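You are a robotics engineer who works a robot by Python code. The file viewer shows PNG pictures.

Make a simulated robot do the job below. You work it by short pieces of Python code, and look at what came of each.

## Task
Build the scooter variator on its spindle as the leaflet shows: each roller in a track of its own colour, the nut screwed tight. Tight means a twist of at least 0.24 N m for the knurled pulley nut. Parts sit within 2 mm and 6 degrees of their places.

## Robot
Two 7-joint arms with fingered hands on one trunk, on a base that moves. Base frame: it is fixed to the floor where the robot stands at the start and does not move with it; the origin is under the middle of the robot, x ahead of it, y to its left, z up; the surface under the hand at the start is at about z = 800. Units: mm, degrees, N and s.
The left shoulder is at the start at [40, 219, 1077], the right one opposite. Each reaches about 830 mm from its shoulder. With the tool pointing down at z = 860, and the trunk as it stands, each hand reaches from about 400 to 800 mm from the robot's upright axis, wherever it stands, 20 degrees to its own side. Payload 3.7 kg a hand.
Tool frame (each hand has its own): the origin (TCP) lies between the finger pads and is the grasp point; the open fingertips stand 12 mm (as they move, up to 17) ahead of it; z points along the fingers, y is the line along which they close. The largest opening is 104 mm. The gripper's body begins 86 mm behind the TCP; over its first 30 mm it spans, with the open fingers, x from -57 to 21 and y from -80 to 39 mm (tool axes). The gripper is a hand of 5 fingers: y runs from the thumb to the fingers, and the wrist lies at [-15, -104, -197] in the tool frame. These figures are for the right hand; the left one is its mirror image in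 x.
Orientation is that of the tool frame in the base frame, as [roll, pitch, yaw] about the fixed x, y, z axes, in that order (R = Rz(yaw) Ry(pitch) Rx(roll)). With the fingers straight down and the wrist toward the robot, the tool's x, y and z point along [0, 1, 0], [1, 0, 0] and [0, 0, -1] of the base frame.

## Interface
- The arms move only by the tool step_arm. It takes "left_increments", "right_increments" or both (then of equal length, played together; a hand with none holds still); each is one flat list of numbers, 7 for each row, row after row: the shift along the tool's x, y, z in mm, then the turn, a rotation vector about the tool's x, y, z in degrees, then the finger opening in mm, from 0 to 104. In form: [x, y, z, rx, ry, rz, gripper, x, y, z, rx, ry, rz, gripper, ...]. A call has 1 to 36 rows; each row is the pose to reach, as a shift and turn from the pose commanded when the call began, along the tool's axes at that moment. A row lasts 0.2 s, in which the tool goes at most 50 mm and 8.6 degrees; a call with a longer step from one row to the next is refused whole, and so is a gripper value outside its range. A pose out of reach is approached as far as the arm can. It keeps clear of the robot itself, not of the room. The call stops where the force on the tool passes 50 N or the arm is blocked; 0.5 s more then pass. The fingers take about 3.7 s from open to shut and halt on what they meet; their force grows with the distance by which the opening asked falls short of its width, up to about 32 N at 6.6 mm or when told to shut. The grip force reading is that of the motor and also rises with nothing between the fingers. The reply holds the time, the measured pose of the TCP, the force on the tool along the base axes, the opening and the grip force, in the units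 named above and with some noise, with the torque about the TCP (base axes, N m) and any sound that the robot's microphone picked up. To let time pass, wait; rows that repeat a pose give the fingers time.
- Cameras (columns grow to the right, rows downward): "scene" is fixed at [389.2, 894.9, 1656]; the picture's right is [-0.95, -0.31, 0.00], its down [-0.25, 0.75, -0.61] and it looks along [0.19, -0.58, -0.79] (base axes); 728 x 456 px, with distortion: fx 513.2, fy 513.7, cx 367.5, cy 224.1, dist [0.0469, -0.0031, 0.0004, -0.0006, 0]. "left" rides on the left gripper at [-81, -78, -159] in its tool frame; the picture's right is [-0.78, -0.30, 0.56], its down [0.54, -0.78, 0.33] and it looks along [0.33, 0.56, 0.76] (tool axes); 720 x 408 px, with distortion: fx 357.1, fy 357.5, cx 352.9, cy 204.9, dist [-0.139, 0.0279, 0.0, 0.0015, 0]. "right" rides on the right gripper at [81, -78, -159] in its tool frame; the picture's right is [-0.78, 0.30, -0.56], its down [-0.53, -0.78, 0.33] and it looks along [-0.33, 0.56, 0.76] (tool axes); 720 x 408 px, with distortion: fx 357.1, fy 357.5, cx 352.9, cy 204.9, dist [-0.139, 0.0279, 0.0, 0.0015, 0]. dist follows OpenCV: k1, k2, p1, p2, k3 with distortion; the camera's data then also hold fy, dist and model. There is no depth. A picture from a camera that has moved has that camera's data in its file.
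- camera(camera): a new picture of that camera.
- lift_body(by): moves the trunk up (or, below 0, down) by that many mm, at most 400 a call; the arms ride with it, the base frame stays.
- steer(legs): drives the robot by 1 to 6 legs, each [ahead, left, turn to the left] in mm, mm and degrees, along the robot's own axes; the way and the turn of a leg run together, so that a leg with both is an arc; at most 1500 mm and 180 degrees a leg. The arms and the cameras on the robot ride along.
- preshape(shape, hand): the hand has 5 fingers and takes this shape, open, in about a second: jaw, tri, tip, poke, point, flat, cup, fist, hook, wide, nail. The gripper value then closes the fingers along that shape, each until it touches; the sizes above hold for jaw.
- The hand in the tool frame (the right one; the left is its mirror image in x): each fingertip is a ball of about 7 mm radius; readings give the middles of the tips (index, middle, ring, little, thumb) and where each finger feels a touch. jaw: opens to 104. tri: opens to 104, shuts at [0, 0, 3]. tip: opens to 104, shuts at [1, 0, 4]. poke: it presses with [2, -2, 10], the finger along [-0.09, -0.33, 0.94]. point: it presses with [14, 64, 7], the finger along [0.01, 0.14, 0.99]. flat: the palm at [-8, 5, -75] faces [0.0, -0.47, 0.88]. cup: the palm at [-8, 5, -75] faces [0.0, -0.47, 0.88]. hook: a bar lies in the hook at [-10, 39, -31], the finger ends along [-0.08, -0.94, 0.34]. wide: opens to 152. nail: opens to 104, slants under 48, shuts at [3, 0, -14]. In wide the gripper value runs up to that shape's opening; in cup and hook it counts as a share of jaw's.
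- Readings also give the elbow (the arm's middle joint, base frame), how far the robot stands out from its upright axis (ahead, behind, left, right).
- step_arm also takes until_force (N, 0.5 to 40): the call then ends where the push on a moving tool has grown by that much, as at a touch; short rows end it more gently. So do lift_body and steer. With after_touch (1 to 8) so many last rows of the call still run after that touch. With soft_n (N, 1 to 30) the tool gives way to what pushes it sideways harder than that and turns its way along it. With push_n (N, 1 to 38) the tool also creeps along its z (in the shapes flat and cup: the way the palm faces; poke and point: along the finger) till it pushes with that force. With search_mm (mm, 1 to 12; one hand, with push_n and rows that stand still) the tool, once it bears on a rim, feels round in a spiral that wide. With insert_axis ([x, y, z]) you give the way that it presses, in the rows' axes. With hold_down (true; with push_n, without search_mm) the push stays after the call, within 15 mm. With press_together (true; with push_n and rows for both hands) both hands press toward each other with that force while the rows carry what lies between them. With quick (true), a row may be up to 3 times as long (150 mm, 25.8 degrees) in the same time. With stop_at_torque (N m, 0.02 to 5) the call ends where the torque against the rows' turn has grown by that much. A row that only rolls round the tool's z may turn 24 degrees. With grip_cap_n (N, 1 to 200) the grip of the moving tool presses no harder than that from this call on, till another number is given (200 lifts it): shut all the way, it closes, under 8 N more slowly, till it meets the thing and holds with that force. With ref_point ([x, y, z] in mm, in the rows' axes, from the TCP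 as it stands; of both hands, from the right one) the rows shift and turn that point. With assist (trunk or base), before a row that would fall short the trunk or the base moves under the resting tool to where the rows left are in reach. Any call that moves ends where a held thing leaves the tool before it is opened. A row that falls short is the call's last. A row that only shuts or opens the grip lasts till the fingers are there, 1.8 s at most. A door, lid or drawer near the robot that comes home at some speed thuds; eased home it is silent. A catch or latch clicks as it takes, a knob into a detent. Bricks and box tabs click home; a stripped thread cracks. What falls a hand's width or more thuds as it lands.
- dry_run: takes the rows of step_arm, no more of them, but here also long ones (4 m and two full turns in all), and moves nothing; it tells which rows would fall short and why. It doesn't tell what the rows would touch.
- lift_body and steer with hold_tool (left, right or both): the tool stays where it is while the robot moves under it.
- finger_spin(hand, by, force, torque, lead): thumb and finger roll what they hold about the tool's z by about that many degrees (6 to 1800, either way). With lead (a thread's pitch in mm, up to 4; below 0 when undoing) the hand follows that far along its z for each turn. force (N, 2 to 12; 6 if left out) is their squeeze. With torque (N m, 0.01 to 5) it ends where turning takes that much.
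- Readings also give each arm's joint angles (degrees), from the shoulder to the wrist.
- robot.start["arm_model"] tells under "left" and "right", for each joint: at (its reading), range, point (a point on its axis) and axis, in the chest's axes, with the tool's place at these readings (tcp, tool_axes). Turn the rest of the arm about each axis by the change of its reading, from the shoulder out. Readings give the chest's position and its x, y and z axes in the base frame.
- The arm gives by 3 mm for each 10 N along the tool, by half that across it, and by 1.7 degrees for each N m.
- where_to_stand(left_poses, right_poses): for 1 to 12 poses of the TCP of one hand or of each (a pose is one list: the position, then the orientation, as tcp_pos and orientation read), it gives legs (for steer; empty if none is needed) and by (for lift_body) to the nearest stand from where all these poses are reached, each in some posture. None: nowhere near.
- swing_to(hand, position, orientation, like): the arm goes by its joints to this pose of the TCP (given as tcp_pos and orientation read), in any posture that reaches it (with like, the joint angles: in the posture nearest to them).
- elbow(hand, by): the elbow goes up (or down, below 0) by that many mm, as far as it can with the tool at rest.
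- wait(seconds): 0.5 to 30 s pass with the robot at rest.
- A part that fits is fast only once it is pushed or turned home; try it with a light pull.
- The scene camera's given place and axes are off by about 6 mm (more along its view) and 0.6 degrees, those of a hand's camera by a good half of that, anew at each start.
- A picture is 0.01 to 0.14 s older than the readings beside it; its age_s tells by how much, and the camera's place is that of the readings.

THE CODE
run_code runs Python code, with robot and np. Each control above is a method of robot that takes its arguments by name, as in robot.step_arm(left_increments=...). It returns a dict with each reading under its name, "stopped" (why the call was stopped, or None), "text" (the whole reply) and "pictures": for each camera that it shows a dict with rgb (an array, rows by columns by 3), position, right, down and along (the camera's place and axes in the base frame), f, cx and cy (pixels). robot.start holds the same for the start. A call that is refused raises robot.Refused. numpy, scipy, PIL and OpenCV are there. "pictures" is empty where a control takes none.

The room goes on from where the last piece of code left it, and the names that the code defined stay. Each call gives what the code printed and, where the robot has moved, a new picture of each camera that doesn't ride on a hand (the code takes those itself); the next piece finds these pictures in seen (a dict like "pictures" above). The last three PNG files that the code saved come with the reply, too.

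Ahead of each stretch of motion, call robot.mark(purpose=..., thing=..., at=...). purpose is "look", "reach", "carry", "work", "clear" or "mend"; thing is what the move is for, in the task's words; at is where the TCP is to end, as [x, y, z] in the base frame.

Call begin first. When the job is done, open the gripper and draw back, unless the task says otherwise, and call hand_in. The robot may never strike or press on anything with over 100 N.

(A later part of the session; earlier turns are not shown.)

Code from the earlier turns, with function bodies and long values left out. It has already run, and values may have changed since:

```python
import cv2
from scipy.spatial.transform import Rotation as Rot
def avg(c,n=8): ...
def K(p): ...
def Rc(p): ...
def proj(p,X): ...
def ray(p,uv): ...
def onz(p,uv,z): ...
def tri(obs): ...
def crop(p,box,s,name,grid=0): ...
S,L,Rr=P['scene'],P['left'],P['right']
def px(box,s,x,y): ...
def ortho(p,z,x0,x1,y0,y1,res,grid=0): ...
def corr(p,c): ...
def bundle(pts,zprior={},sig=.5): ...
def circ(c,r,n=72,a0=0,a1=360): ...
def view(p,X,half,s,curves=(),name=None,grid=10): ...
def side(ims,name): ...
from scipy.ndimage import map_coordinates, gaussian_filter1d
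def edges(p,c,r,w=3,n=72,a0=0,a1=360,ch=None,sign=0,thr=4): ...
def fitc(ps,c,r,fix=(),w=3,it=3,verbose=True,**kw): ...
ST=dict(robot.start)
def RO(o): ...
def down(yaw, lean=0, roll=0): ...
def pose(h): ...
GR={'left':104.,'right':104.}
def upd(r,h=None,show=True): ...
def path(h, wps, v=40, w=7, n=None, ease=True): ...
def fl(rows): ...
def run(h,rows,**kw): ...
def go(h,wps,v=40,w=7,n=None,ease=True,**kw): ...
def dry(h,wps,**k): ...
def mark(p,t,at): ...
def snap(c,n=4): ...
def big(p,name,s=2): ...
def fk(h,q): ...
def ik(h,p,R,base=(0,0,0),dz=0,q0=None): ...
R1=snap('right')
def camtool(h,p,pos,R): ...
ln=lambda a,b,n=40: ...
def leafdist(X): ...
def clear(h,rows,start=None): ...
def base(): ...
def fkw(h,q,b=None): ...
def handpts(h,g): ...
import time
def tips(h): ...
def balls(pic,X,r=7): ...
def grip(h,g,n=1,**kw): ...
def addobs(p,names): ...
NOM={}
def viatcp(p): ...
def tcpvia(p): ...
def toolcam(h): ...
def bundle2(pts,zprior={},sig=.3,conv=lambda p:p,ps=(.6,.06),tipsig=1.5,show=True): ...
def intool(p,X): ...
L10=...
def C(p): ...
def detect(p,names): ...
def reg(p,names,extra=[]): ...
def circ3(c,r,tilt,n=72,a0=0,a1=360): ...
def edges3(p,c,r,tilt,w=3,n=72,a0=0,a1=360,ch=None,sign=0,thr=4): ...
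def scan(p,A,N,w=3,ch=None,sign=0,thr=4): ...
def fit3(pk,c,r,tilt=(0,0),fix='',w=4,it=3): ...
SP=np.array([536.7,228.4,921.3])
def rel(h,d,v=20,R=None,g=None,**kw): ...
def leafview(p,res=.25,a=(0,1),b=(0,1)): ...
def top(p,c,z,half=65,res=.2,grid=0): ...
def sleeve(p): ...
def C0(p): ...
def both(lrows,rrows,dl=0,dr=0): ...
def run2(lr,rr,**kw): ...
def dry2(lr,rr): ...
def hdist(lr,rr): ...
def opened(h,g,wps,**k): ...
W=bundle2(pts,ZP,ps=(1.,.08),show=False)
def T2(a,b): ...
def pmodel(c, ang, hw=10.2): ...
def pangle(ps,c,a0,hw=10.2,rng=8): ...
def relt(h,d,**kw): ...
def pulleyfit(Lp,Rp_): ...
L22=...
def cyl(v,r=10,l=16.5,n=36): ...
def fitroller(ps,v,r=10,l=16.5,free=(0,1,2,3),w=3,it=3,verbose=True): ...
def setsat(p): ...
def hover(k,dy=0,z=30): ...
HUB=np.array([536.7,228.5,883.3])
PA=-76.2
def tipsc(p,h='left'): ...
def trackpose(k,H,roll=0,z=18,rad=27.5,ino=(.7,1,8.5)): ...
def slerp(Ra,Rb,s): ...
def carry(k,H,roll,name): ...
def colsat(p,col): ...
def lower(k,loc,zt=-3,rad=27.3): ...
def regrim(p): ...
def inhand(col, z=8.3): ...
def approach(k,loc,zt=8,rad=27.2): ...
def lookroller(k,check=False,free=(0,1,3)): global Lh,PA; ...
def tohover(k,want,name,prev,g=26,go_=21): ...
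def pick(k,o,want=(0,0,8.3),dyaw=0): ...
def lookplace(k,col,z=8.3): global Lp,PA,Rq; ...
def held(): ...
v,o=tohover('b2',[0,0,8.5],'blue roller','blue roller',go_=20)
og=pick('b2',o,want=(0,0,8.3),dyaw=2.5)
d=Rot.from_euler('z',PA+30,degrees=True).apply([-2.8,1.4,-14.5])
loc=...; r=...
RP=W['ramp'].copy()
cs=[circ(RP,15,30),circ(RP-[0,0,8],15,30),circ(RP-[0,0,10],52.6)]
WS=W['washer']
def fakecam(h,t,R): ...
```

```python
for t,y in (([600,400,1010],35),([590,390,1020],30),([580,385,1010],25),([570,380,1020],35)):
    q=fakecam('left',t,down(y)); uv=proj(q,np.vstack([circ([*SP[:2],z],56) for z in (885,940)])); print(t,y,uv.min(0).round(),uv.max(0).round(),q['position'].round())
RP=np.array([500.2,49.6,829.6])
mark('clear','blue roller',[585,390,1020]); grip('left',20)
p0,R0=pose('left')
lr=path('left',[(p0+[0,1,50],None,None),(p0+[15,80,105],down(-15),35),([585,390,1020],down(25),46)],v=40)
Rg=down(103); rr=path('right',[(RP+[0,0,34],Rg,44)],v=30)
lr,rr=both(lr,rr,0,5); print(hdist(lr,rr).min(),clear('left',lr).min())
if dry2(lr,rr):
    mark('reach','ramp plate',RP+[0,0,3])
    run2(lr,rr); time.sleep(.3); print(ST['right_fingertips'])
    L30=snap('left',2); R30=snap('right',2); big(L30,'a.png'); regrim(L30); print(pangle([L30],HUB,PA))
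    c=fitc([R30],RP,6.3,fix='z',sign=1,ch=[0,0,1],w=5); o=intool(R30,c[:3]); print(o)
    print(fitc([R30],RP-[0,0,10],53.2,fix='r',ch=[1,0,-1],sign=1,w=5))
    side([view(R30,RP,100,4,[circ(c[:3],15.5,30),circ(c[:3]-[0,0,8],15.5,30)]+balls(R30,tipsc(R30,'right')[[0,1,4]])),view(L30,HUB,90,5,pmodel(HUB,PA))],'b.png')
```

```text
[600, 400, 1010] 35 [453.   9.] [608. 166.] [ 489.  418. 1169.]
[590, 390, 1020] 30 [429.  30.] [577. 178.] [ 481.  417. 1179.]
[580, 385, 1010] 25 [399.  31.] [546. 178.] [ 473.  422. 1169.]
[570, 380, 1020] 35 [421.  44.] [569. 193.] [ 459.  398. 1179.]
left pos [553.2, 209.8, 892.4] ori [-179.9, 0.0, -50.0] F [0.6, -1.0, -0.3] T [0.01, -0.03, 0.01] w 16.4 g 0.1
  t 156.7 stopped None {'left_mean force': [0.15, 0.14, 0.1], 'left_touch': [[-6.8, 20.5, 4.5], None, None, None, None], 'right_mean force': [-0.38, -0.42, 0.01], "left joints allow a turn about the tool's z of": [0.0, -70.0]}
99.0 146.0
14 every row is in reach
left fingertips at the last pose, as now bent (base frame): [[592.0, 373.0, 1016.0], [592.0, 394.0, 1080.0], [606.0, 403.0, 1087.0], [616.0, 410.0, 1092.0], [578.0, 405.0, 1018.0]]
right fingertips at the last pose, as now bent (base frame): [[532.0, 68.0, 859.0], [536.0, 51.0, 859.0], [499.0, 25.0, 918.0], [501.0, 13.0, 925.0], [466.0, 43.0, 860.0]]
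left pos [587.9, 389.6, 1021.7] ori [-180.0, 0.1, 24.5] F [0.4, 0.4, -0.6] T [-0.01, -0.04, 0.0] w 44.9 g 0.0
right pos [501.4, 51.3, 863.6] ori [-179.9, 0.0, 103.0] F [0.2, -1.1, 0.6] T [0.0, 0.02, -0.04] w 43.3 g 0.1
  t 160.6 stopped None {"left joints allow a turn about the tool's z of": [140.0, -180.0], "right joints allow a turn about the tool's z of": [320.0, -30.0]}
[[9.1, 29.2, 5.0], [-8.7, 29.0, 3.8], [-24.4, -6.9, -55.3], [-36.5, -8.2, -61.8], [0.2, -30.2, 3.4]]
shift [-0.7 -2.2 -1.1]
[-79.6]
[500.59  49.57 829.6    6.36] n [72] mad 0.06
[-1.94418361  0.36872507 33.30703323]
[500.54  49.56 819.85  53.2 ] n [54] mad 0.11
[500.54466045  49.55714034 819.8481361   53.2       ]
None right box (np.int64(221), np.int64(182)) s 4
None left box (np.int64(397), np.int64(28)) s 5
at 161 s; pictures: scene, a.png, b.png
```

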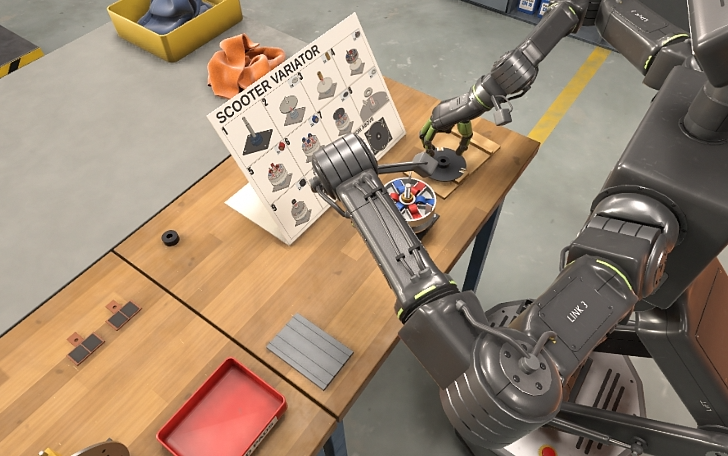

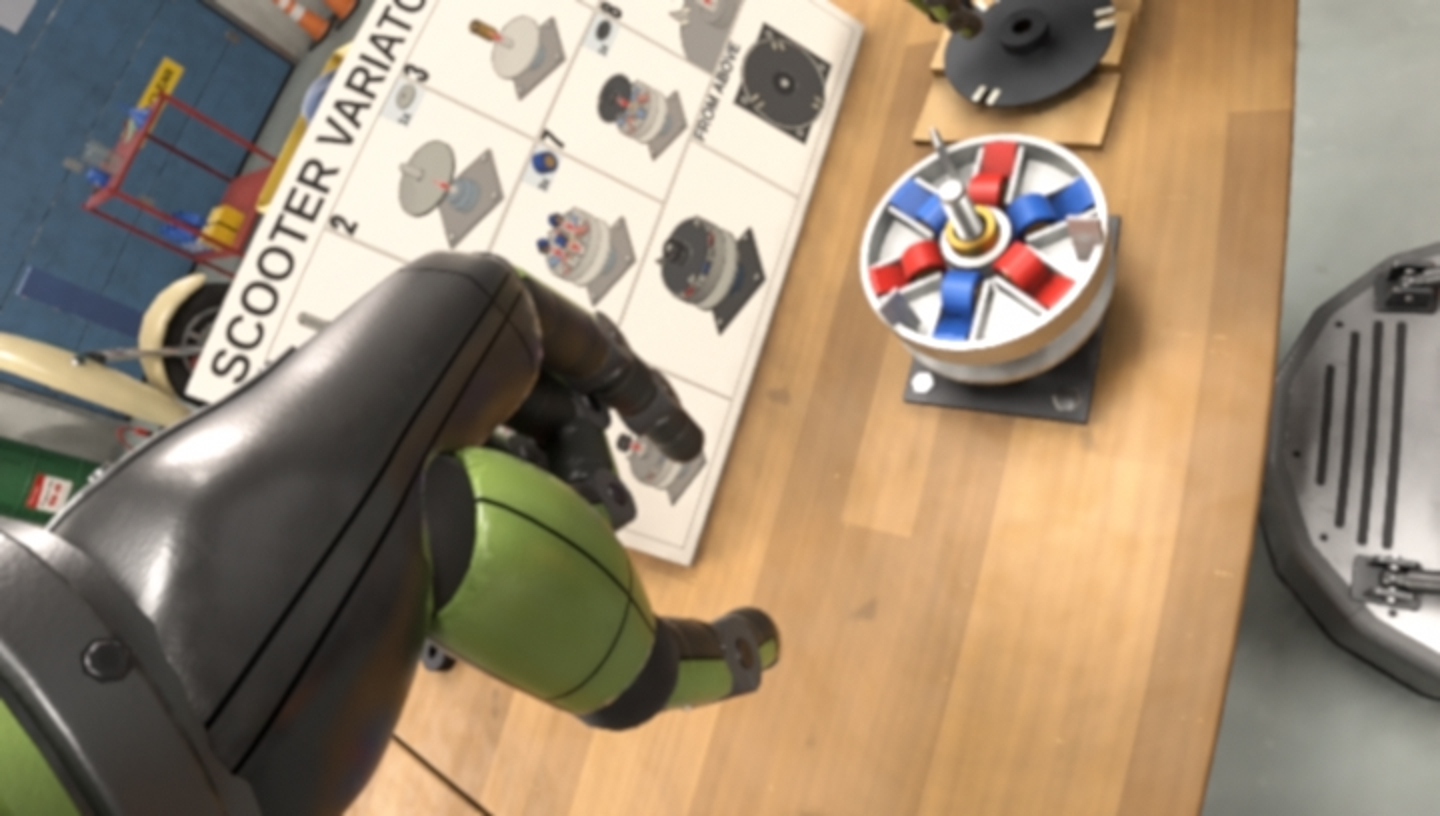

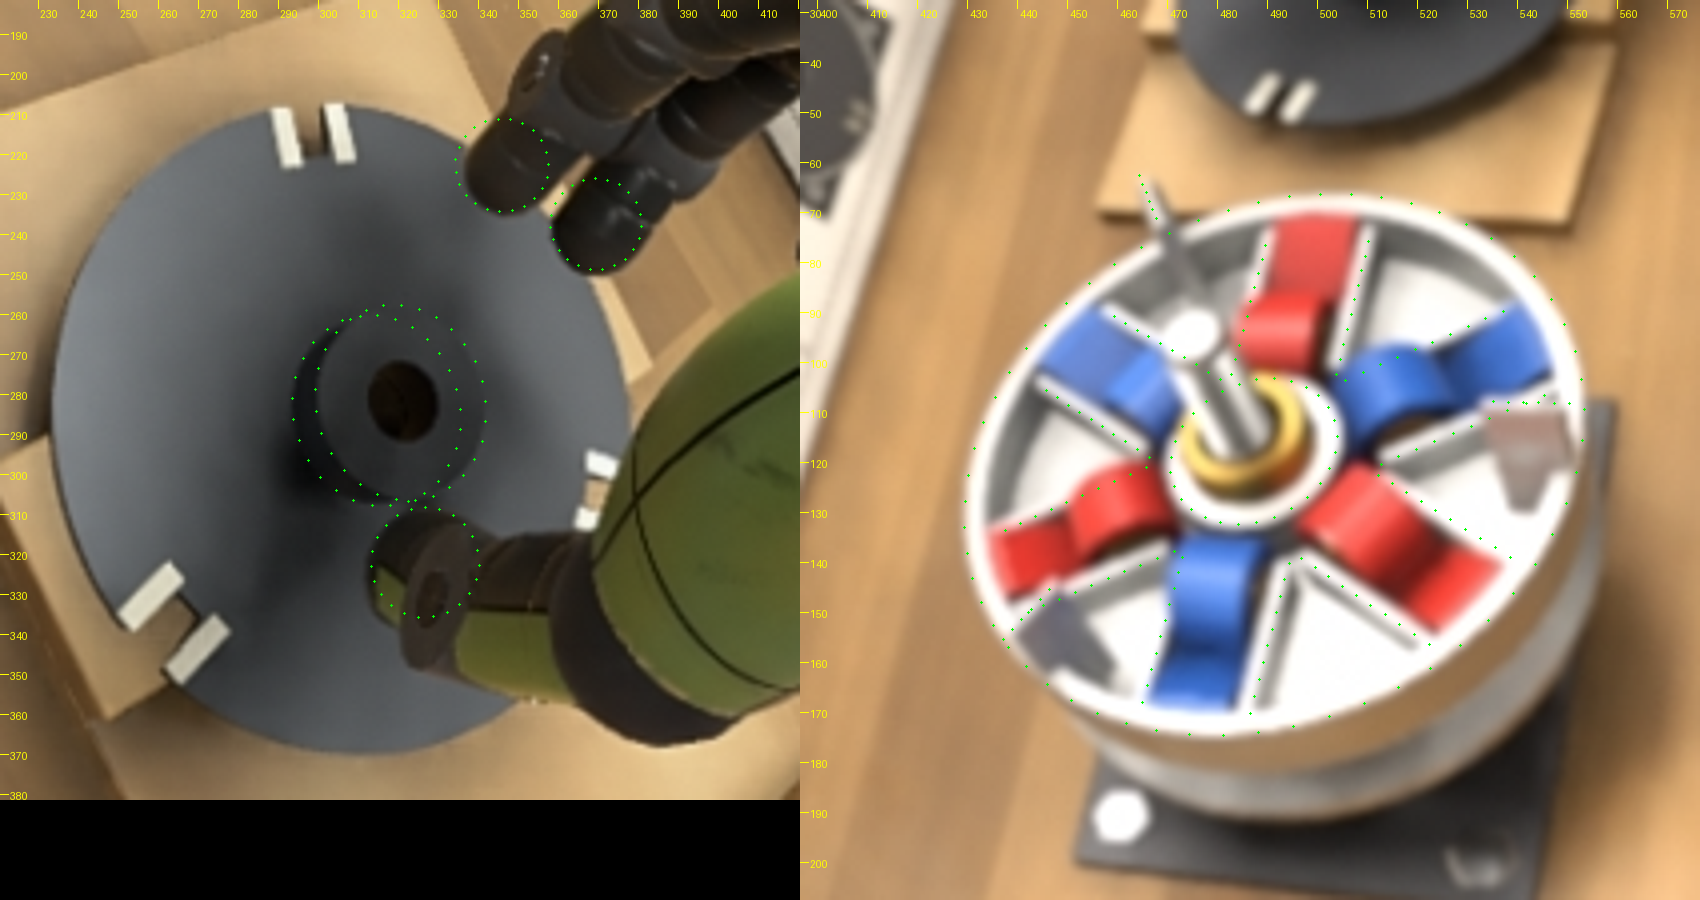

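```python
p0,R0=pose('right')
go('right',[(p0+R0.apply(o-[0,-.5,14]),None,None),(p0+R0.apply(o-[0,-.5,.5]),None,None)],v=4.5,ease=False,until_force=2.5)
R31=snap('right',1); c=fitc([R31],RP,6.3,fix='z',sign=1,ch=[0,0,1],w=5); print(intool(R31,c[:3]))
grip('right',0,1,grip_cap_n=12); print(ST['right_fingertips'])
R31=snap('right',1); c=fitc([R31],RP,6.3,fix='z',sign=1,ch=[0,0,1],w=5); print(intool(R31,c[:3]))
view(R31,RP,100,5,[circ(c[:3],15.5,30),circ(c[:3]-[0,0,8],15.5,30)]+balls(R31,tipsc(R31,'right')[[0,1,4]]),'a.png')
```

```text
right pos [501.3, 48.7, 832.5] ori [-179.9, 0.0, 103.0] F [0.2, 0.2, 0.8] T [-0.05, 0.01, -0.01] w 43.8 g 0.0
  t 163.0 stopped stopped in row 8 (right hand): the force on the tool changed by as much as was asked; the commanded pose now lies on the row's line, as far along as the tool got {"right joints allow a turn about the tool's z of": [310.0, -30.0], 'stopped in row 8 (right hand)': "the force on the tool changed by as much as was asked; the commanded pose now lies on the row's line, as far along as the tool got"}
[500.58  49.97 829.6    6.34] n [72] mad 0.06
[-0.10411278 -1.93564206  2.69385912]
right pos [501.1, 48.6, 832.5] ori [180.0, 0.0, 103.0] F [0.5, 0.1, 0.0] T [0.02, 0.02, -0.04] w 21.7 g 12.1
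  t 164.7 stopped None {'left_mean force': [0.08, 0.04, 0.22], 'right_mean force': [-0.39, -0.1, 0.79], 'right_touch': [[7.3, 12.3, 4.1], [-6.0, 13.5, 4.3], None, None, [-0.7, -16.4, 2.7]], "right joints allow a turn about the tool's z of": [310.0, -30.0]}
[[8.6, 17.0, 4.3], [-9.0, 16.5, 4.7], [-24.6, -6.9, -61.7], [-36.1, -6.9, -65.1], [-0.4, -20.8, 2.9]]
[501.    50.15 829.6    6.35] n [72] mad 0.06
[ 0.02675311 -1.29987915  2.70878369]
a.png right box (np.int64(245), np.int64(175)) s 5
at 165 s; pictures: scene, a.png
```

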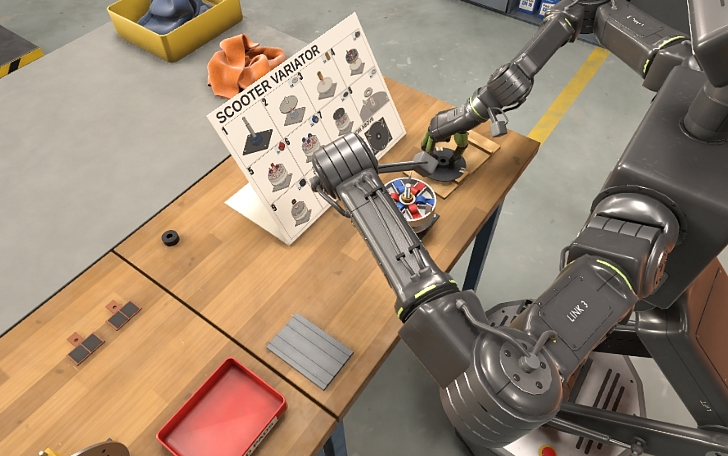

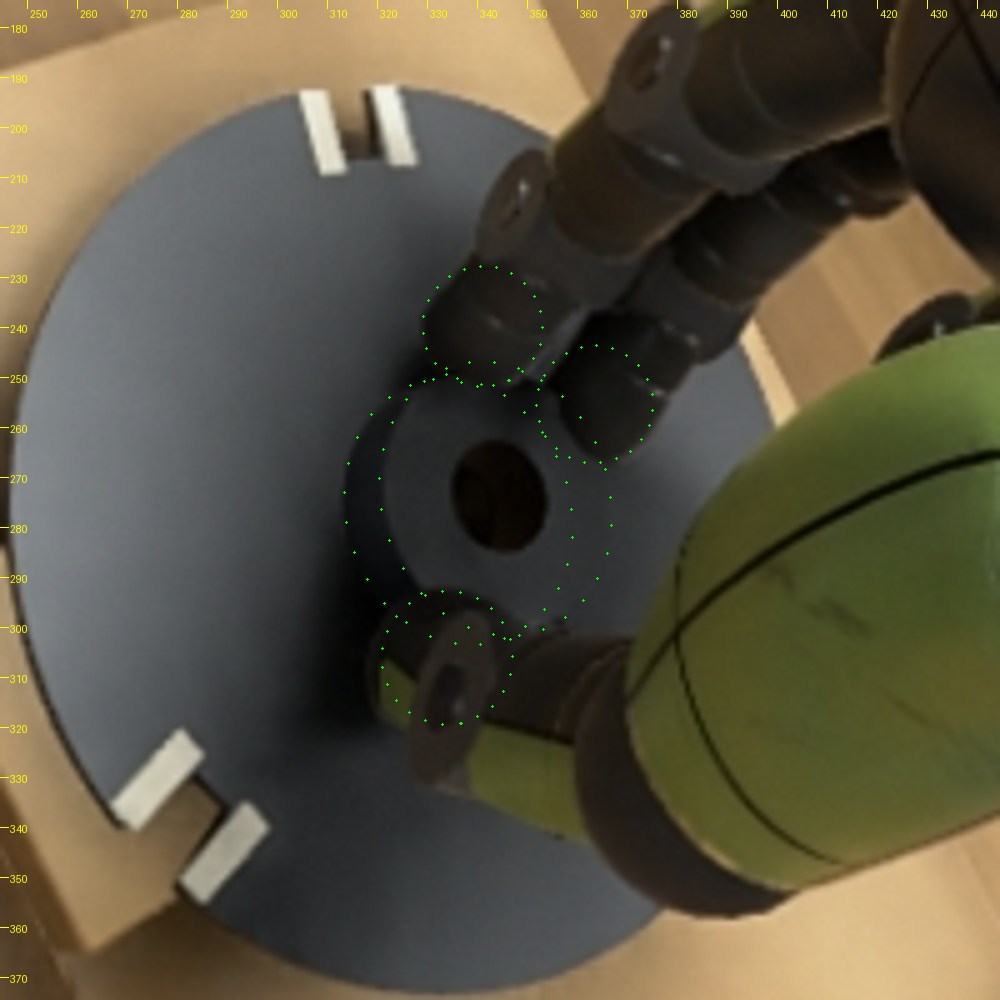

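```python
def notchpts(c,a,tilt=(0,0)):
    P_=np.vstack([Rot.from_euler('z',a+120*k,degrees=True).apply(ln([44,s*w,-9],[52,s*w,-9],6)) for k in range(3) for s in (-1,1) for w in (3.8,5,6.2)])
    return c+Rot.from_rotvec([*tilt,0],degrees=True).apply(P_)
def nangle(ps,c,a0,tilt=(0,0),rng=5):
    out=[]; A=np.arange(a0-rng,a0+rng,.05)
    for p in ps:
        q=C(p); g=cv2.GaussianBlur(p['rgb'].min(2).astype(float),(0,0),1); sc=[]
        for a in A:
            uv=proj(q,notchpts(c,a,tilt)); sc.append(map_coordinates(g,[uv[:,1],uv[:,0]],order=1).mean())
        out.append(round(float(A[np.argmax(sc)]),2))
    return out
NA=nangle([R31],c[:3],-68); print(NA); h0=intool(R31,c[:3])
mark('carry','ramp plate',[*SP[:2],906])
rel('right',[0,0,9],v=4)
R32=snap('right',2); t,R=tcpvia(R32); c=fitc([R32],t+R.apply(h0),6.3,fix='z',sign=1,ch=[0,0,1],w=5); print(intool(R32,c[:3]))
f=fit3([(R32,dict(ch=[1,0,-1],sign=1,a0=10,a1=250))],c[:3]-[0,0,9.8],53.2,fix='r'); print(intool(R32,f[:3]),nangle([R32],c[:3],-68))
f0=fit3([(R31,dict(ch=[1,0,-1],sign=1,a0=10,a1=250))],RP-[0,0,9.8],53.2,fix='r'); print(intool(R31,f0[:3]))
view(R32,c[:3],100,5,[notchpts(c[:3],NA[0]),circ3(f[:3],53.2,f[4:])],'a.png')
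```

```text
[-67.7]
right pos [500.6, 48.2, 842.1] ori [-179.9, 0.0, 103.0] F [0.4, -0.3, -2.1] T [0.04, -0.01, 0.01] w 21.2 g 11.8
  t 166.0 stopped None {'right_touch': [[7.6, 12.8, 3.5], [-6.2, 12.4, 4.2], None, None, [0.5, -15.4, 3.0]], "right joints allow a turn about the tool's z of": [310.0, -30.0]}
[498.89  48.88 838.62   6.34] n [72] mad 0.06
[ 0.00398317 -1.38991784  2.70887942]
fit3 [ 4.9938e+02  4.8540e+01  8.2809e+02  5.3200e+01 -4.1000e-01 -3.4000e-01] [64] 0.05
[-0.45553438 -0.97243337 13.23350132] [-67.25]
fit3 [ 5.0136e+02  4.9920e+01  8.1919e+02  5.3200e+01 -5.2000e-01 -7.8000e-01] [66] 0.11
[-0.29781752 -1.0012532  13.11734066]
a.png right box (np.int64(245), np.int64(174)) s 5
at 166 s; pictures: scene, a.png
```

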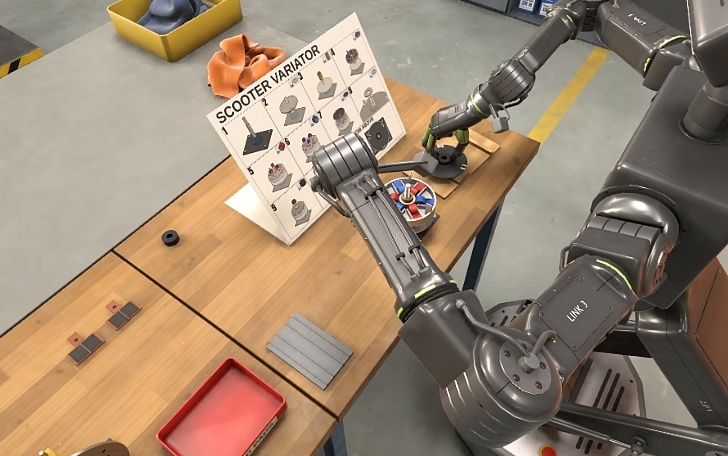

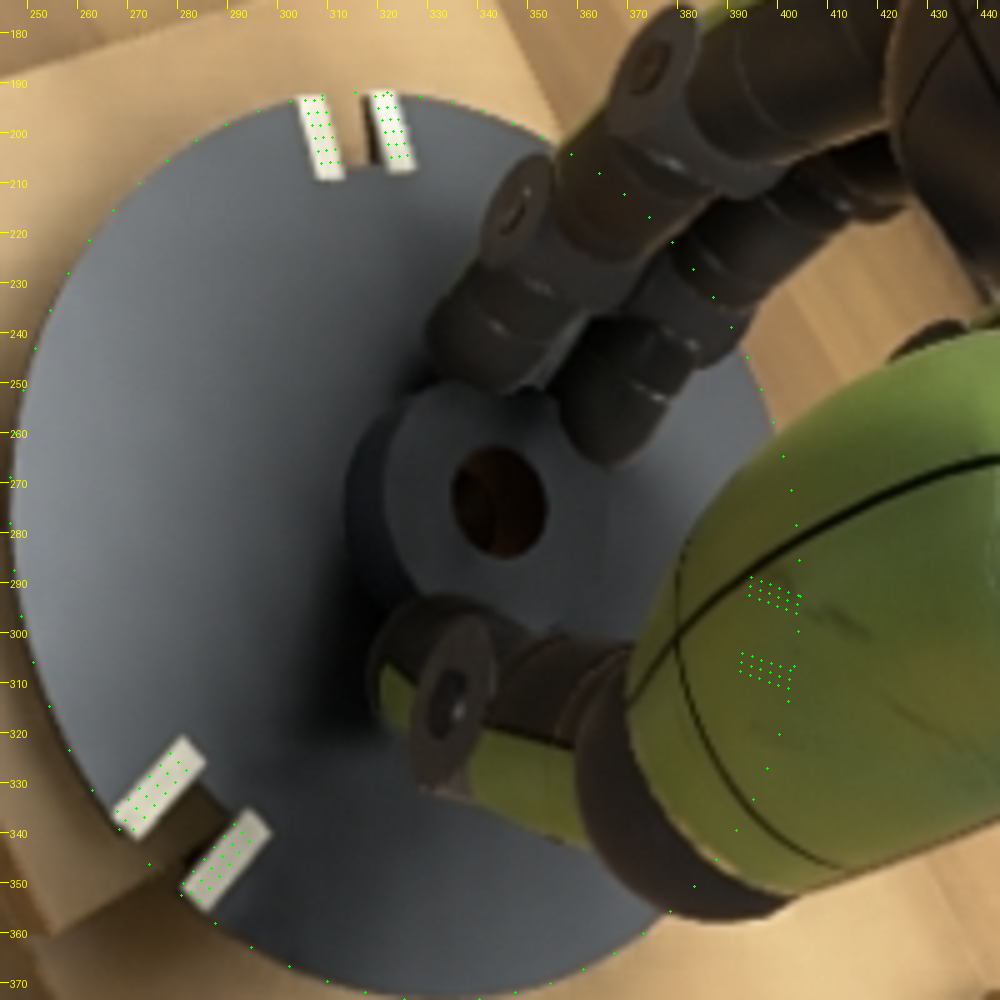

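```python
Rp=down(103+(PA+67.4)); A=np.r_[SP[:2],946]-Rp.apply([0,-1.3,0]); p0=pose('right')[0]
wps=[(p0+[2,6,45],None,None),(p0+[12,55,100],slerp(pose('right')[1],Rp,.6),None),(A+[-9,-45,2],Rp,None),(A,Rp,None)]
rows=path('right',wps,v=22); lr,rr=both(np.array([[0,0,0,0,0,0,GR['left']]]),rows); print(hdist(lr,rr).min())
t=robot.dry_run(right_increments=fl(rows))['text']; print(len(rows),t.split('\n')[0])
def lookplate():
    global Lp,Rq
    Lp=snap('left',2); Rq=snap('right',2)
    t,R=tcpvia(Rq); c=fitc([Rq],t+R.apply(h0),6.3,fix='z',sign=1,ch=[0,0,1],w=5)
    cs=[notchpts(c[:3],PA),circ(c[:3]-[0,0,10],53.2),circ(HUB,57.5),circ(c[:3],6.3,20)]+pmodel(HUB,PA)[14:]
    side([view(Rq,c[:3]-[0,0,25],115,4,cs),view(Lp,c[:3]-[0,0,25],90,5,cs)],'a.png'); return c
if t.startswith('every'):
    r=run('right',rows); time.sleep(.3); c=lookplate()
```

```text
83.0
13 every row is in reach
right pos [539.1, 230.6, 945.4] ori [-180.0, 0.1, 91.3] F [-0.5, -0.5, -1.6] T [-0.02, 0.0, 0.0] w 21.2 g 12.1
  t 169.0 stopped None {'right_touch': [[6.6, 12.8, 3.9], [-5.7, 13.2, 4.7], None, None, [-0.1, -15.1, 2.7]], "right joints allow a turn about the tool's z of": [70.0, -60.0]}
[537.75 230.84 942.43   5.8 ] n [55] mad 0.16
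None right box (np.int64(209), np.int64(167)) s 4
None left box (np.int64(386), np.int64(8)) s 5
at 169 s; pictures: scene, a.png
```

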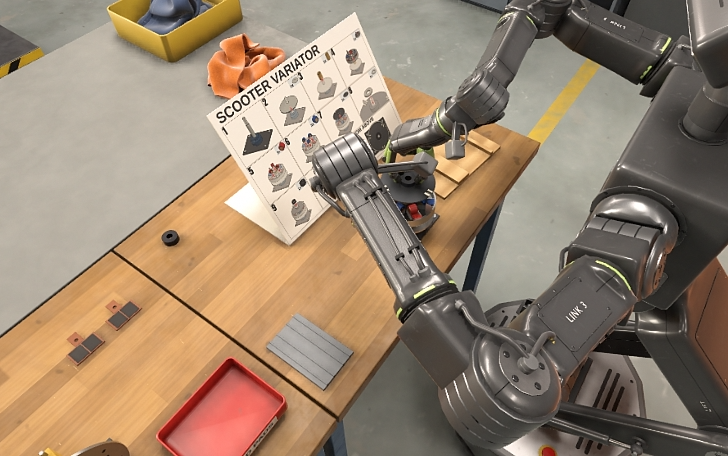

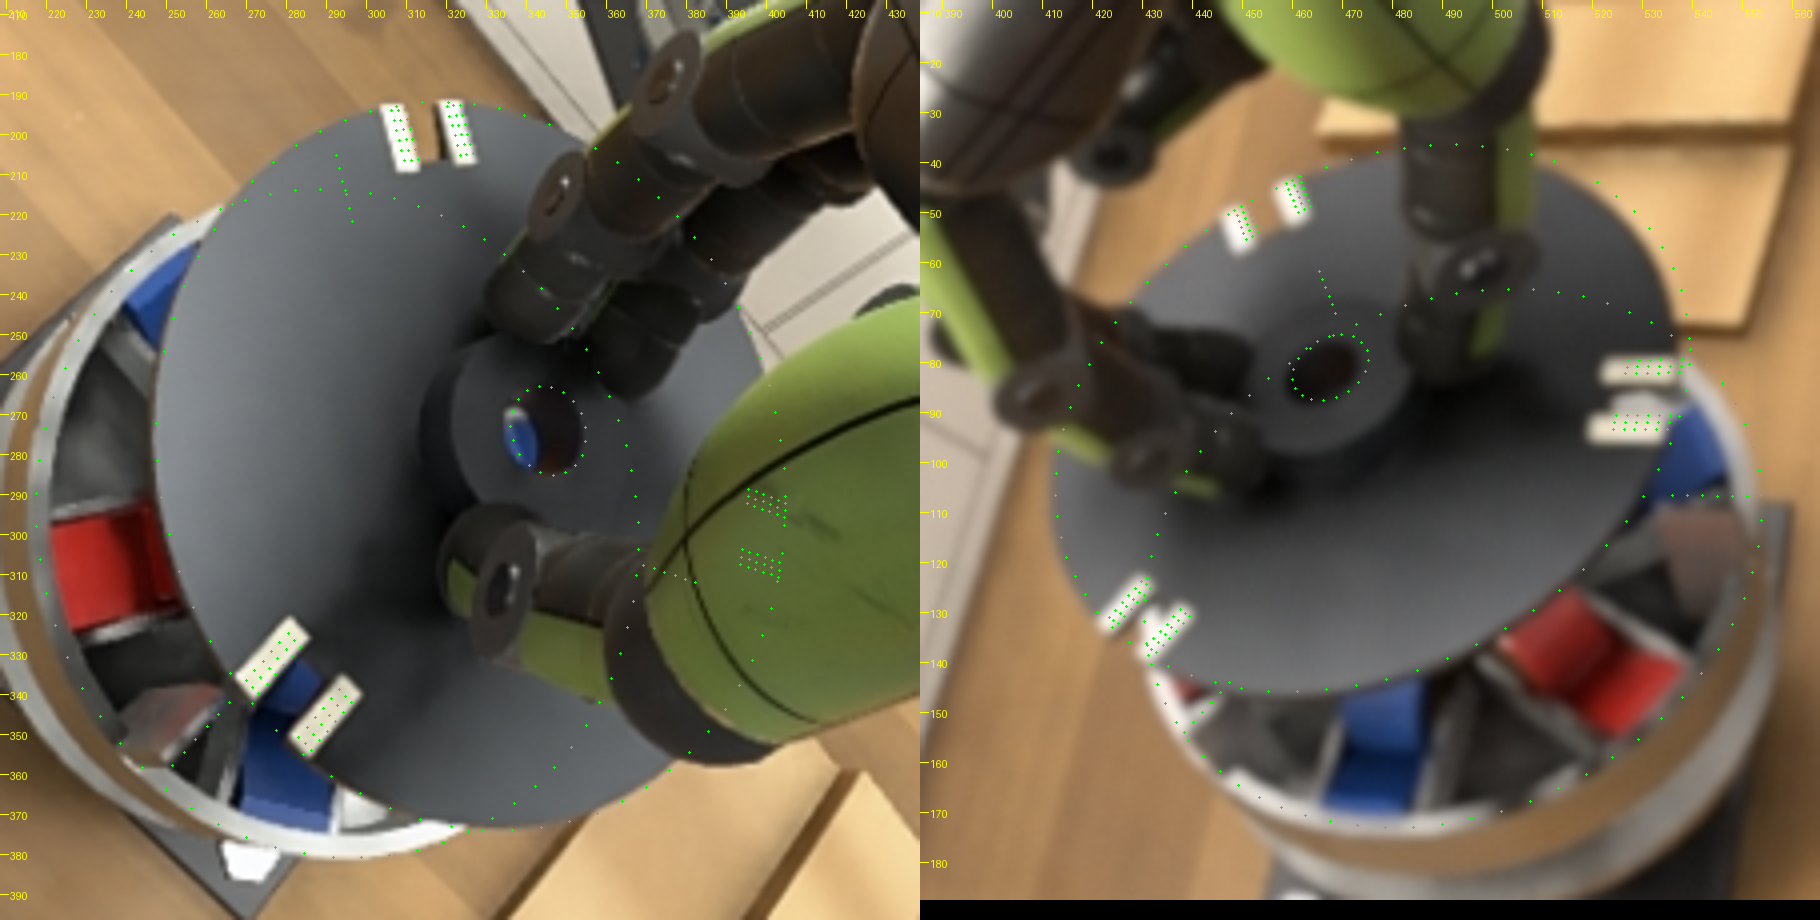

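```python
def shiftto(p,f,target): d=np.array(target)-f[:3]; p['d']=p.get('d',np.zeros(6))+np.r_[Rc(p)@d,0,0,0]; return d
L30['d']=np.zeros(6)
rim30=fitc([L30],HUB,57.5,fix='z',ch=[0,0,1],sign=-1,w=5,n=144); tip30=fitc([L30],SP+np.r_[rim30[:2]-HUB[:2],0],5,fix='z',w=2); 
hub30=fitc([L30],rim30[:3],16,fix='z',w=2); slv30=fitc([L30],np.r_[rim30[:2],891.5],11,fix='z',w=2)
arc30=fitc([L30],rim30[:3],57.5,fix='zr',ch=[0,0,1],sign=-1,w=5,a0=30,a1=190)
print('tip - rim',tip30[:2]-rim30[:2])
view(L30,SP-[0,0,15],30,14,[circ(tip30[:3],tip30[3],24),circ(slv30[:3],slv30[3],30),circ(hub30[:3],hub30[3],30),circ([*tip30[:2],895],6,24)],'b.png')
def plateoff():
    for p,kw in ((Lp,dict(a0=30,a1=190)),(Rq,dict(a0=75,a1=205))):
        p['d']=np.zeros(6); f=fitc([p],HUB,57.5,fix='zr',ch=[0,0,1],sign=-1,w=5,verbose=False,**kw); print('shift',shiftto(p,f,HUB).round(1))
    t,R=tcpvia(C0(Rq)); c0=t+R.apply([-.3,-1,13.1])
    a=fitc([Rq],c0,53.2,fix='zr',w=3,a0=10,a1=250); b=fitc([Lp],c0,53.2,fix='zr',w=3,a0=0,a1=220); c=fitc([Rq,Lp],c0,53.2,fix='r',w=3,a0=10,a1=220)
    hl=fitc([Lp],c[:3]+[0,0,10.4],6,fix='z',sign=1,w=3)
    print('plate - pulley',(c[:2]-HUB[:2]).round(2),'hole L',(hl[:2]-HUB[:2]).round(2),'notches',nangle([Rq,Lp],c[:3]+[0,0,10.2],PA)); return c
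c=plateoff()
```

```text
[537.57 229.95 883.3   57.72] n [143] mad 0.11
[538.12 229.67 921.3    5.14] n [71] mad 0.11
[537.61 229.67 883.3   16.53] n [68] mad 0.1
[537.79 229.62 891.5   11.85] n [64] mad 0.34
[537.41 230.21 883.3   57.5 ] n [72] mad 0.09
tip - rim [ 0.54513627 -0.28285204]
b.png left box (np.int64(451), np.int64(72)) s 14
shift [-1.  -1.7  0. ]
shift [ 0.7 -1.4  0. ]
[538.53 229.84 932.04  53.2 ] n [68] mad 0.11
[538.42 229.18 932.04  53.2 ] n [70] mad 0.26
[538.43 229.8  932.61  53.2 ] n [67, 71] mad 0.23
[538.01 230.17 943.01   5.96] n [72] mad 0.08
plate - pulley [1.73 1.3 ] hole L [1.31 1.67] notches [-79.15, -79.05]
at 169 s; pictures: b.png
```

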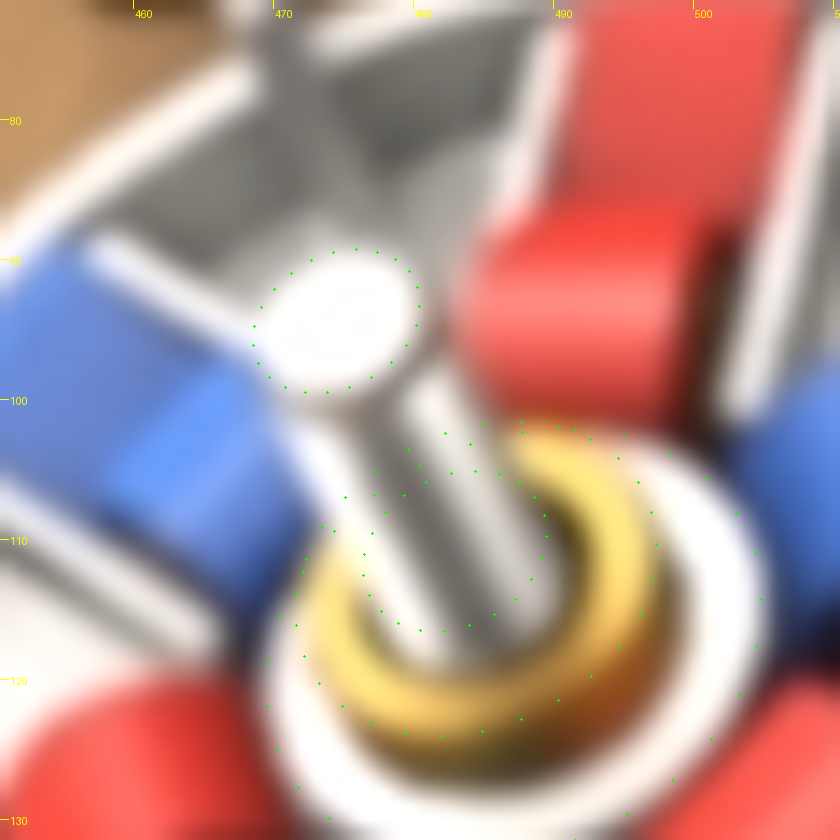

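```python
rel('right',[-1,-1.7,-7],n=2); time.sleep(.2)
lookplate(); c=plateoff()
```

```text
right pos [539.9, 229.7, 938.9] ori [-180.0, 0.0, 91.3] F [-0.1, 0.4, -2.3] T [-0.05, 0.02, 0.02] w 21.2 g 12.2
  t 169.6 stopped None {'right_touch': [[6.5, 13.1, 5.2], [-6.1, 13.1, 4.0], None, None, [-0.5, -14.4, 3.3]], "right joints allow a turn about the tool's z of": [70.0, -60.0]}
[536.44 229.98 936.02   6.46] n [47] mad 0.07
None right box (np.int64(207), np.int64(167)) s 4
None left box (np.int64(390), np.int64(11)) s 5
shift [-1.  -1.7  0. ]
shift [ 0.2 -1.4  0. ]
[537.12 228.16 925.63  53.2 ] n [67] mad 0.1
[537.14 227.48 925.63  53.2 ] n [71] mad 0.25
[537.07 228.12 926.08  53.2 ] n [66, 71] mad 0.21
[536.65 228.28 936.48   6.1 ] n [67] mad 0.08
plate - pulley [ 0.37 -0.38] hole L [-0.05 -0.22] notches [-79.2, -79.1]
at 170 s; pictures: scene, a.png
```

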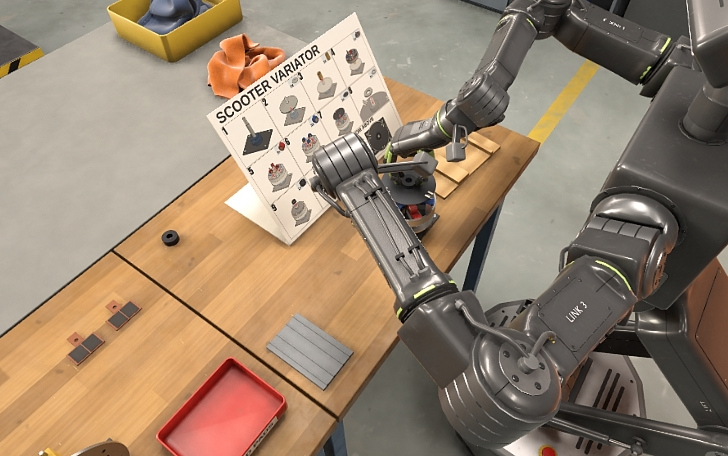

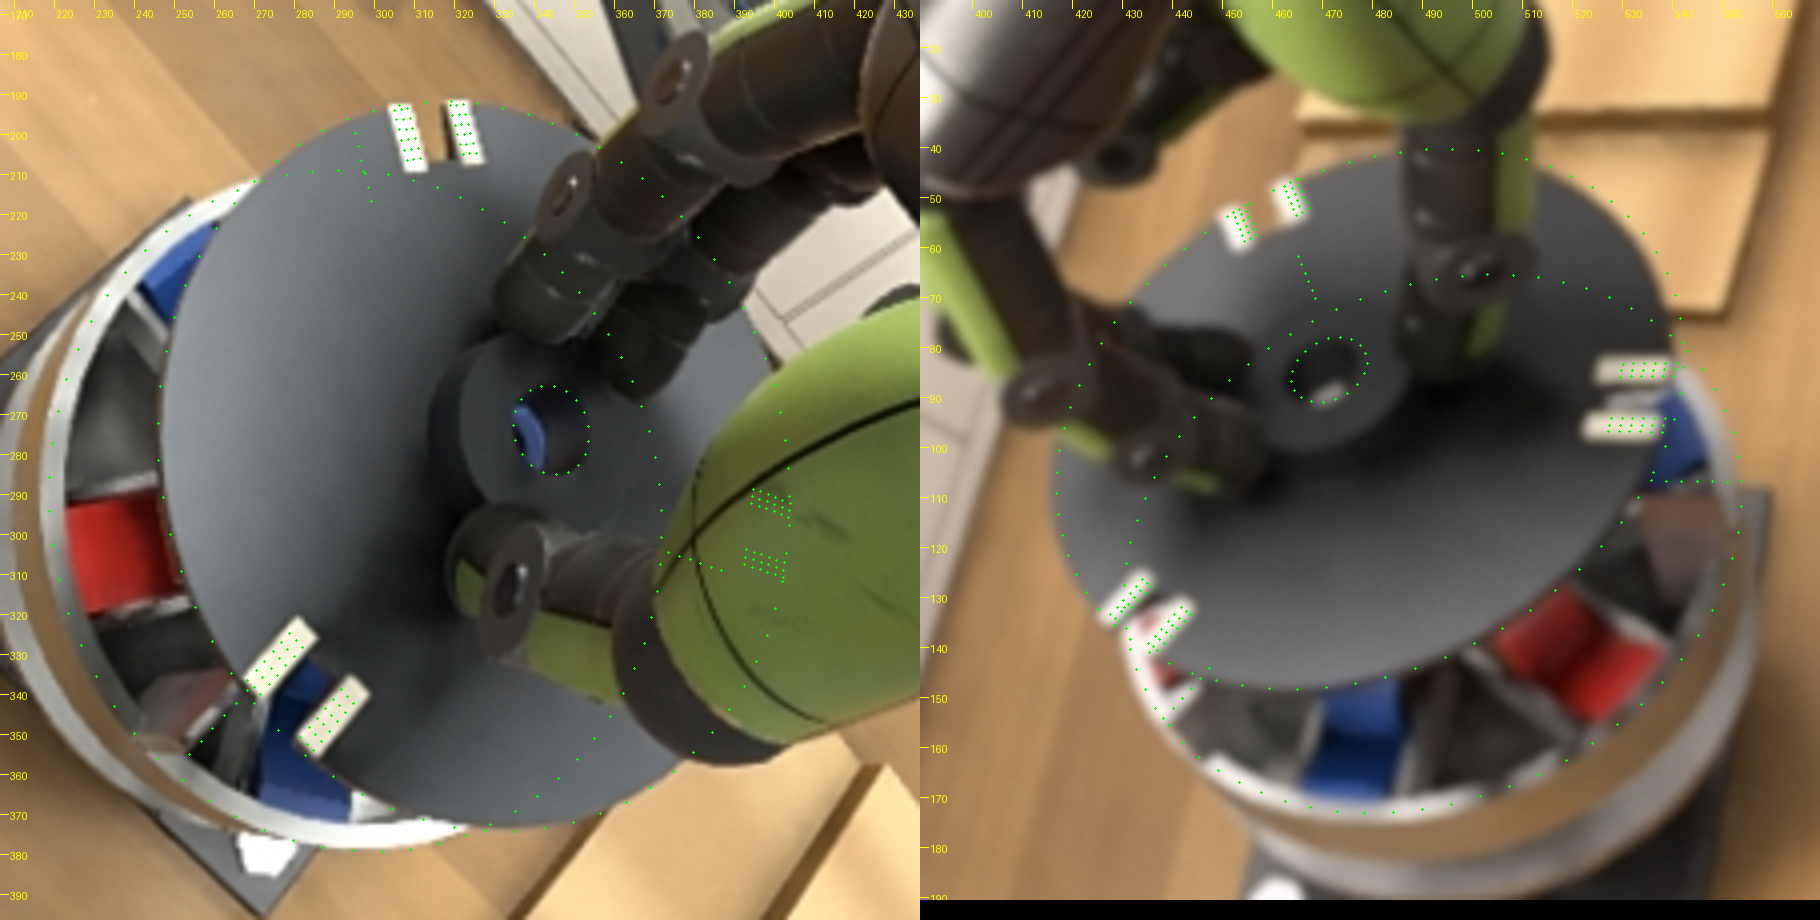

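```python
r=run('right',[[0,0.2,z,0,0,.3,0] for z in np.r_[2,4,np.linspace(7.5,37,9)]],until_force=6)
lookplate(); c=plateoff()
```

```text
right pos [538.3, 228.3, 905.9] ori [-180.0, 0.0, 91.3] F [-0.3, 0.5, -2.0] T [0.02, -0.02, 0.01] w 22.1 g 11.9
  t 172.6 stopped stopped in row 11 (right hand): the force on the tool changed by as much as was asked; the commanded pose now lies on the row's line, as far along as the tool got {'right_touch': [[7.6, 13.9, 4.2], [-7.1, 12.0, 2.6], None, None, [-0.2, -16.0, 3.8]], "right joints allow a turn about the tool's z of": [70.0, -60.0], 'stopped in row 11 (right hand)': "the force on the tool changed by as much as was asked; the commanded pose now lies on the row's line, as far along as the tool got"}
[537.95 228.2  903.57   5.05] n [20] mad 0.28
None right box (np.int64(208), np.int64(166)) s 4
None left box (np.int64(398), np.int64(29)) s 5
shift [-1.  -1.7  0. ]
shift [-0.3 -0.7  0. ]
[537.36 228.12 893.17  53.2 ] n [59] mad 0.23
[536.83 228.23 893.17  53.2 ] n [62] mad 0.34
[537.08 228.39 893.59  53.2 ] n [64, 62] mad 0.34
[531.67 227.04 903.99   9.12] n [8] mad 0.06
plate - pulley [ 0.38 -0.11] hole L [-5.03 -1.46] notches [-81.05, -81.05]
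at 173 s; pictures: scene, a.png
```

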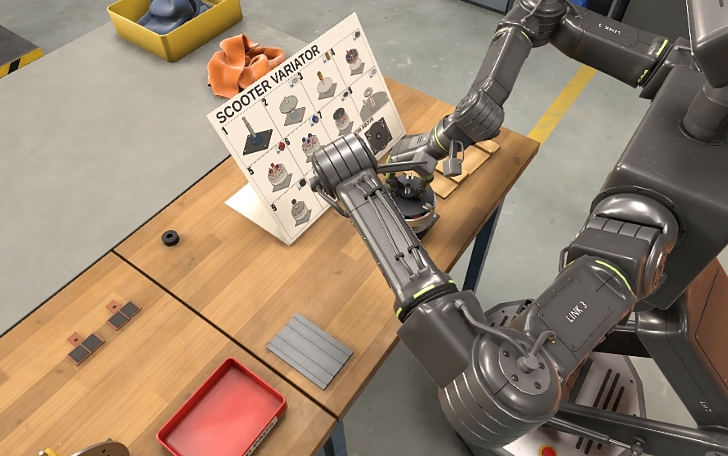

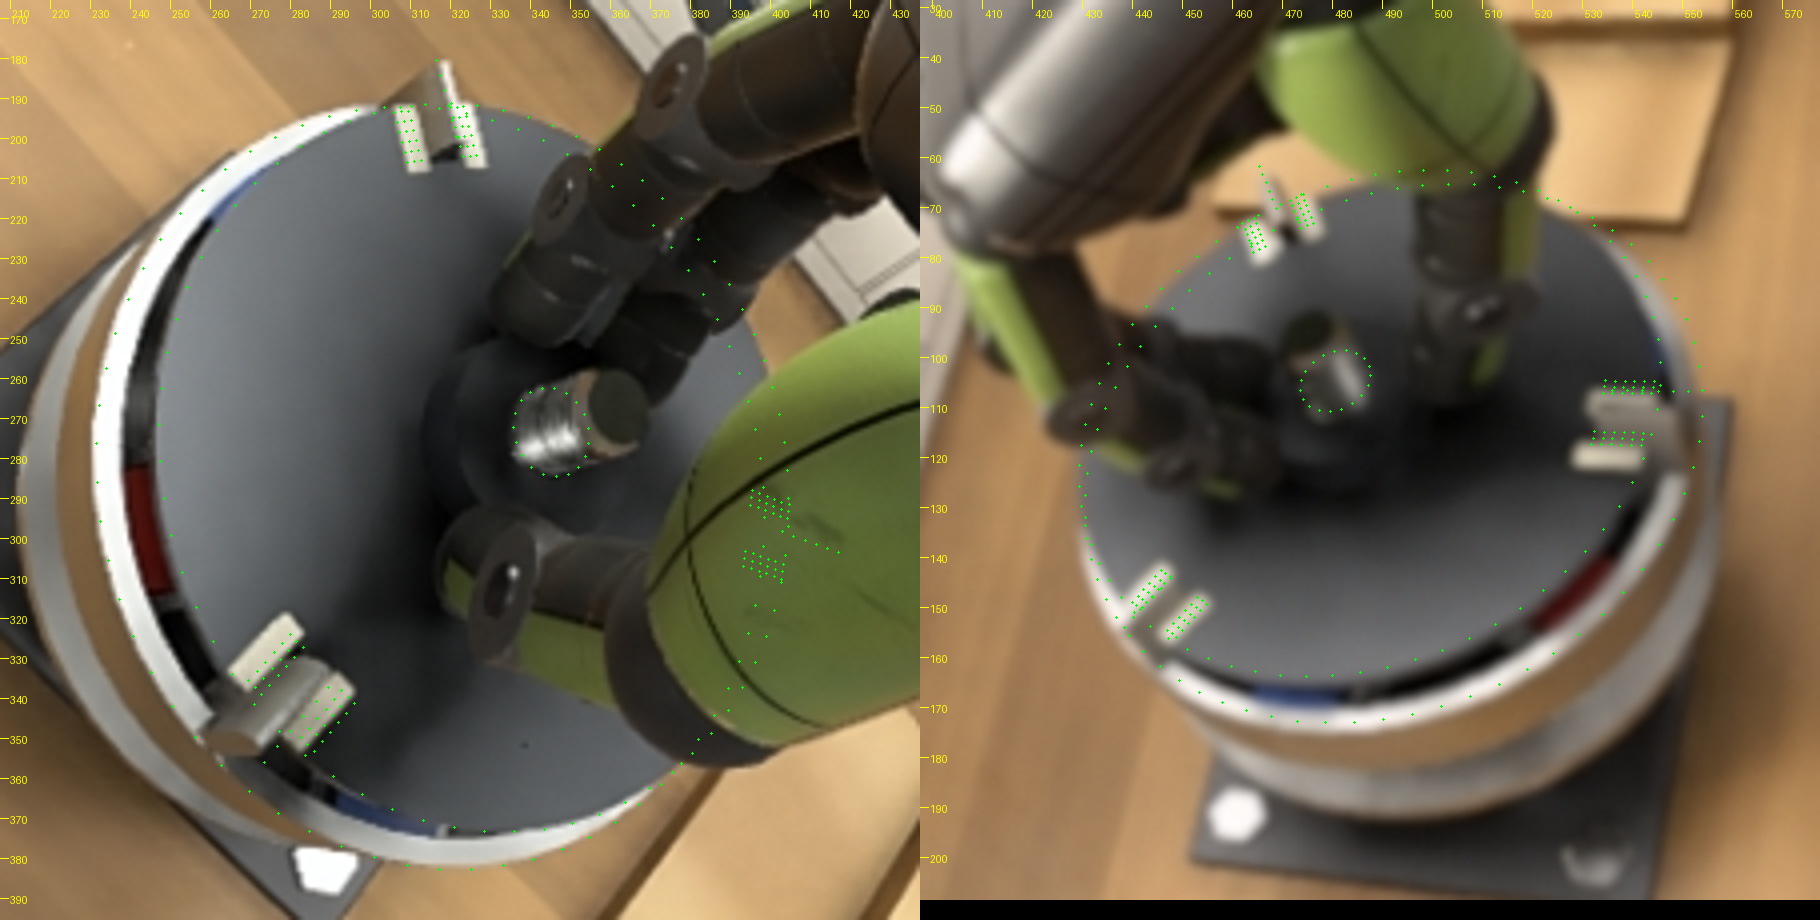

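```python
import inspect
print(pose('right'),pose('left'))
```

```text
(array([538.3, 228.3, 905.9]), Rotation.from_matrix(array([[-2.26873336e-02,  9.99742609e-01, -1.22433159e-16],
                            [ 9.99742609e-01,  2.26873336e-02, -2.77839704e-18],
                            [ 0.00000000e+00, -1.22464680e-16, -1.00000000e+00]]))) (array([ 586.1,  390.1, 1020.5]), Rotation.from_matrix(array([[ 9.09959885e-01,  4.14689839e-01, -2.31195468e-03],
                            [ 4.14692611e-01, -9.09961148e-01,  8.64406441e-04],
                            [-1.74532837e-03, -1.74532571e-03, -9.99996954e-01]])))
at 173 s; pictures: none, as the robot has not moved
```

```python
Sn=snap('scene',8); big(Sn,'a.png')
Wc=np.array([477.9,-74.1,816])
names=[k for k,v in globals().items() if isinstance(v,dict) and 'rgb' in v and 'cam' in v]
out=[]
for k in names:
    p=globals()[k]; q=C(p); u=proj(q,Wc)[0]; d=Wc-q['position']
    if d@q['along']>0 and 10<u[0]<710 and 10<u[1]<398: out.append((round(np.linalg.norm(d)),k,p['cam'],u.round(),(d/np.linalg.norm(d)).round(2)))
for o in sorted(out,key=lambda o:o[0]): print(o)
```

```text
(415, 'R1', 'right', array([171., 336.]), array([ 0.06, -0.13, -0.99]))
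(442, 'R22', 'right', array([317., 355.]), array([ 0.28, -0.39, -0.88]))
(442, 'R24', 'right', array([317., 356.]), array([ 0.28, -0.39, -0.88]))
(443, 'R16', 'right', array([318., 356.]), array([ 0.28, -0.39, -0.88]))
(443, 'R17', 'right', array([317., 356.]), array([ 0.28, -0.39, -0.88]))
(443, 'R21', 'right', array([317., 356.]), array([ 0.28, -0.39, -0.88]))
(443, 'R23', 'right', array([317., 355.]), array([ 0.28, -0.39, -0.88]))
(443, 'R26', 'right', array([317., 356.]), array([ 0.28, -0.39, -0.88]))
(454, 'R11', 'right', array([321., 350.]), array([ 0.28, -0.37, -0.89]))
(454, 'R12', 'right', array([321., 350.]), array([ 0.28, -0.37, -0.89]))
(455, 'R10', 'right', array([321., 350.]), array([ 0.28, -0.37, -0.89]))
(456, 'R7', 'right', array([322., 352.]), array([ 0.28, -0.37, -0.89]))
(519, 'Rr', 'right', array([331., 322.]), array([ 0.27, -0.44, -0.86]))
(1274, 'q', 'scene', array([468., 139.]), array([ 0.07, -0.75, -0.66]))
(1277, 'Sc', 'scene', array([469., 139.]), array([ 0.06, -0.75, -0.66]))
(1280, 'S', 'scene', array([463., 132.]), array([ 0.07, -0.75, -0.65]))
(1280, 'S2', 'scene', array([463., 132.]), array([ 0.07, -0.75, -0.65]))
(1280, 'S4', 'scene', array([463., 132.]), array([ 0.07, -0.75, -0.65]))
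(1280, 'S7', 'scene', array([463., 132.]), array([ 0.07, -0.75, -0.65]))
(1280, 'S8', 'scene', array([463., 132.]), array([ 0.07, -0.75, -0.65]))
(1280, 'S9', 'scene', array([463., 132.]), array([ 0.07, -0.75, -0.65]))
(1280, 'S10', 'scene', array([463., 132.]), array([ 0.07, -0.75, -0.65]))
(1280, 'S12', 'scene', array([463., 132.]), array([ 0.07, -0.75, -0.65]))
(1280, 'S13', 'scene', array([463., 132.]), array([ 0.07, -0.75, -0.65]))
(1280, 'S17', 'scene', array([463., 132.]), array([ 0.07, -0.75, -0.65]))
(1280, 'S21', 'scene', array([463., 132.]), array([ 0.07, -0.75, -0.65]))
(1280, 'S25', 'scene', array([463., 132.]), array([ 0.07, -0.75, -0.65]))
(1280, 'S26', 'scene', array([463., 132.]), array([ 0.07, -0.75, -0.65]))
(1280, 'Sn', 'scene', array([463., 132.]), array([ 0.07, -0.75, -0.65]))
at 173 s; pictures: a.png
```

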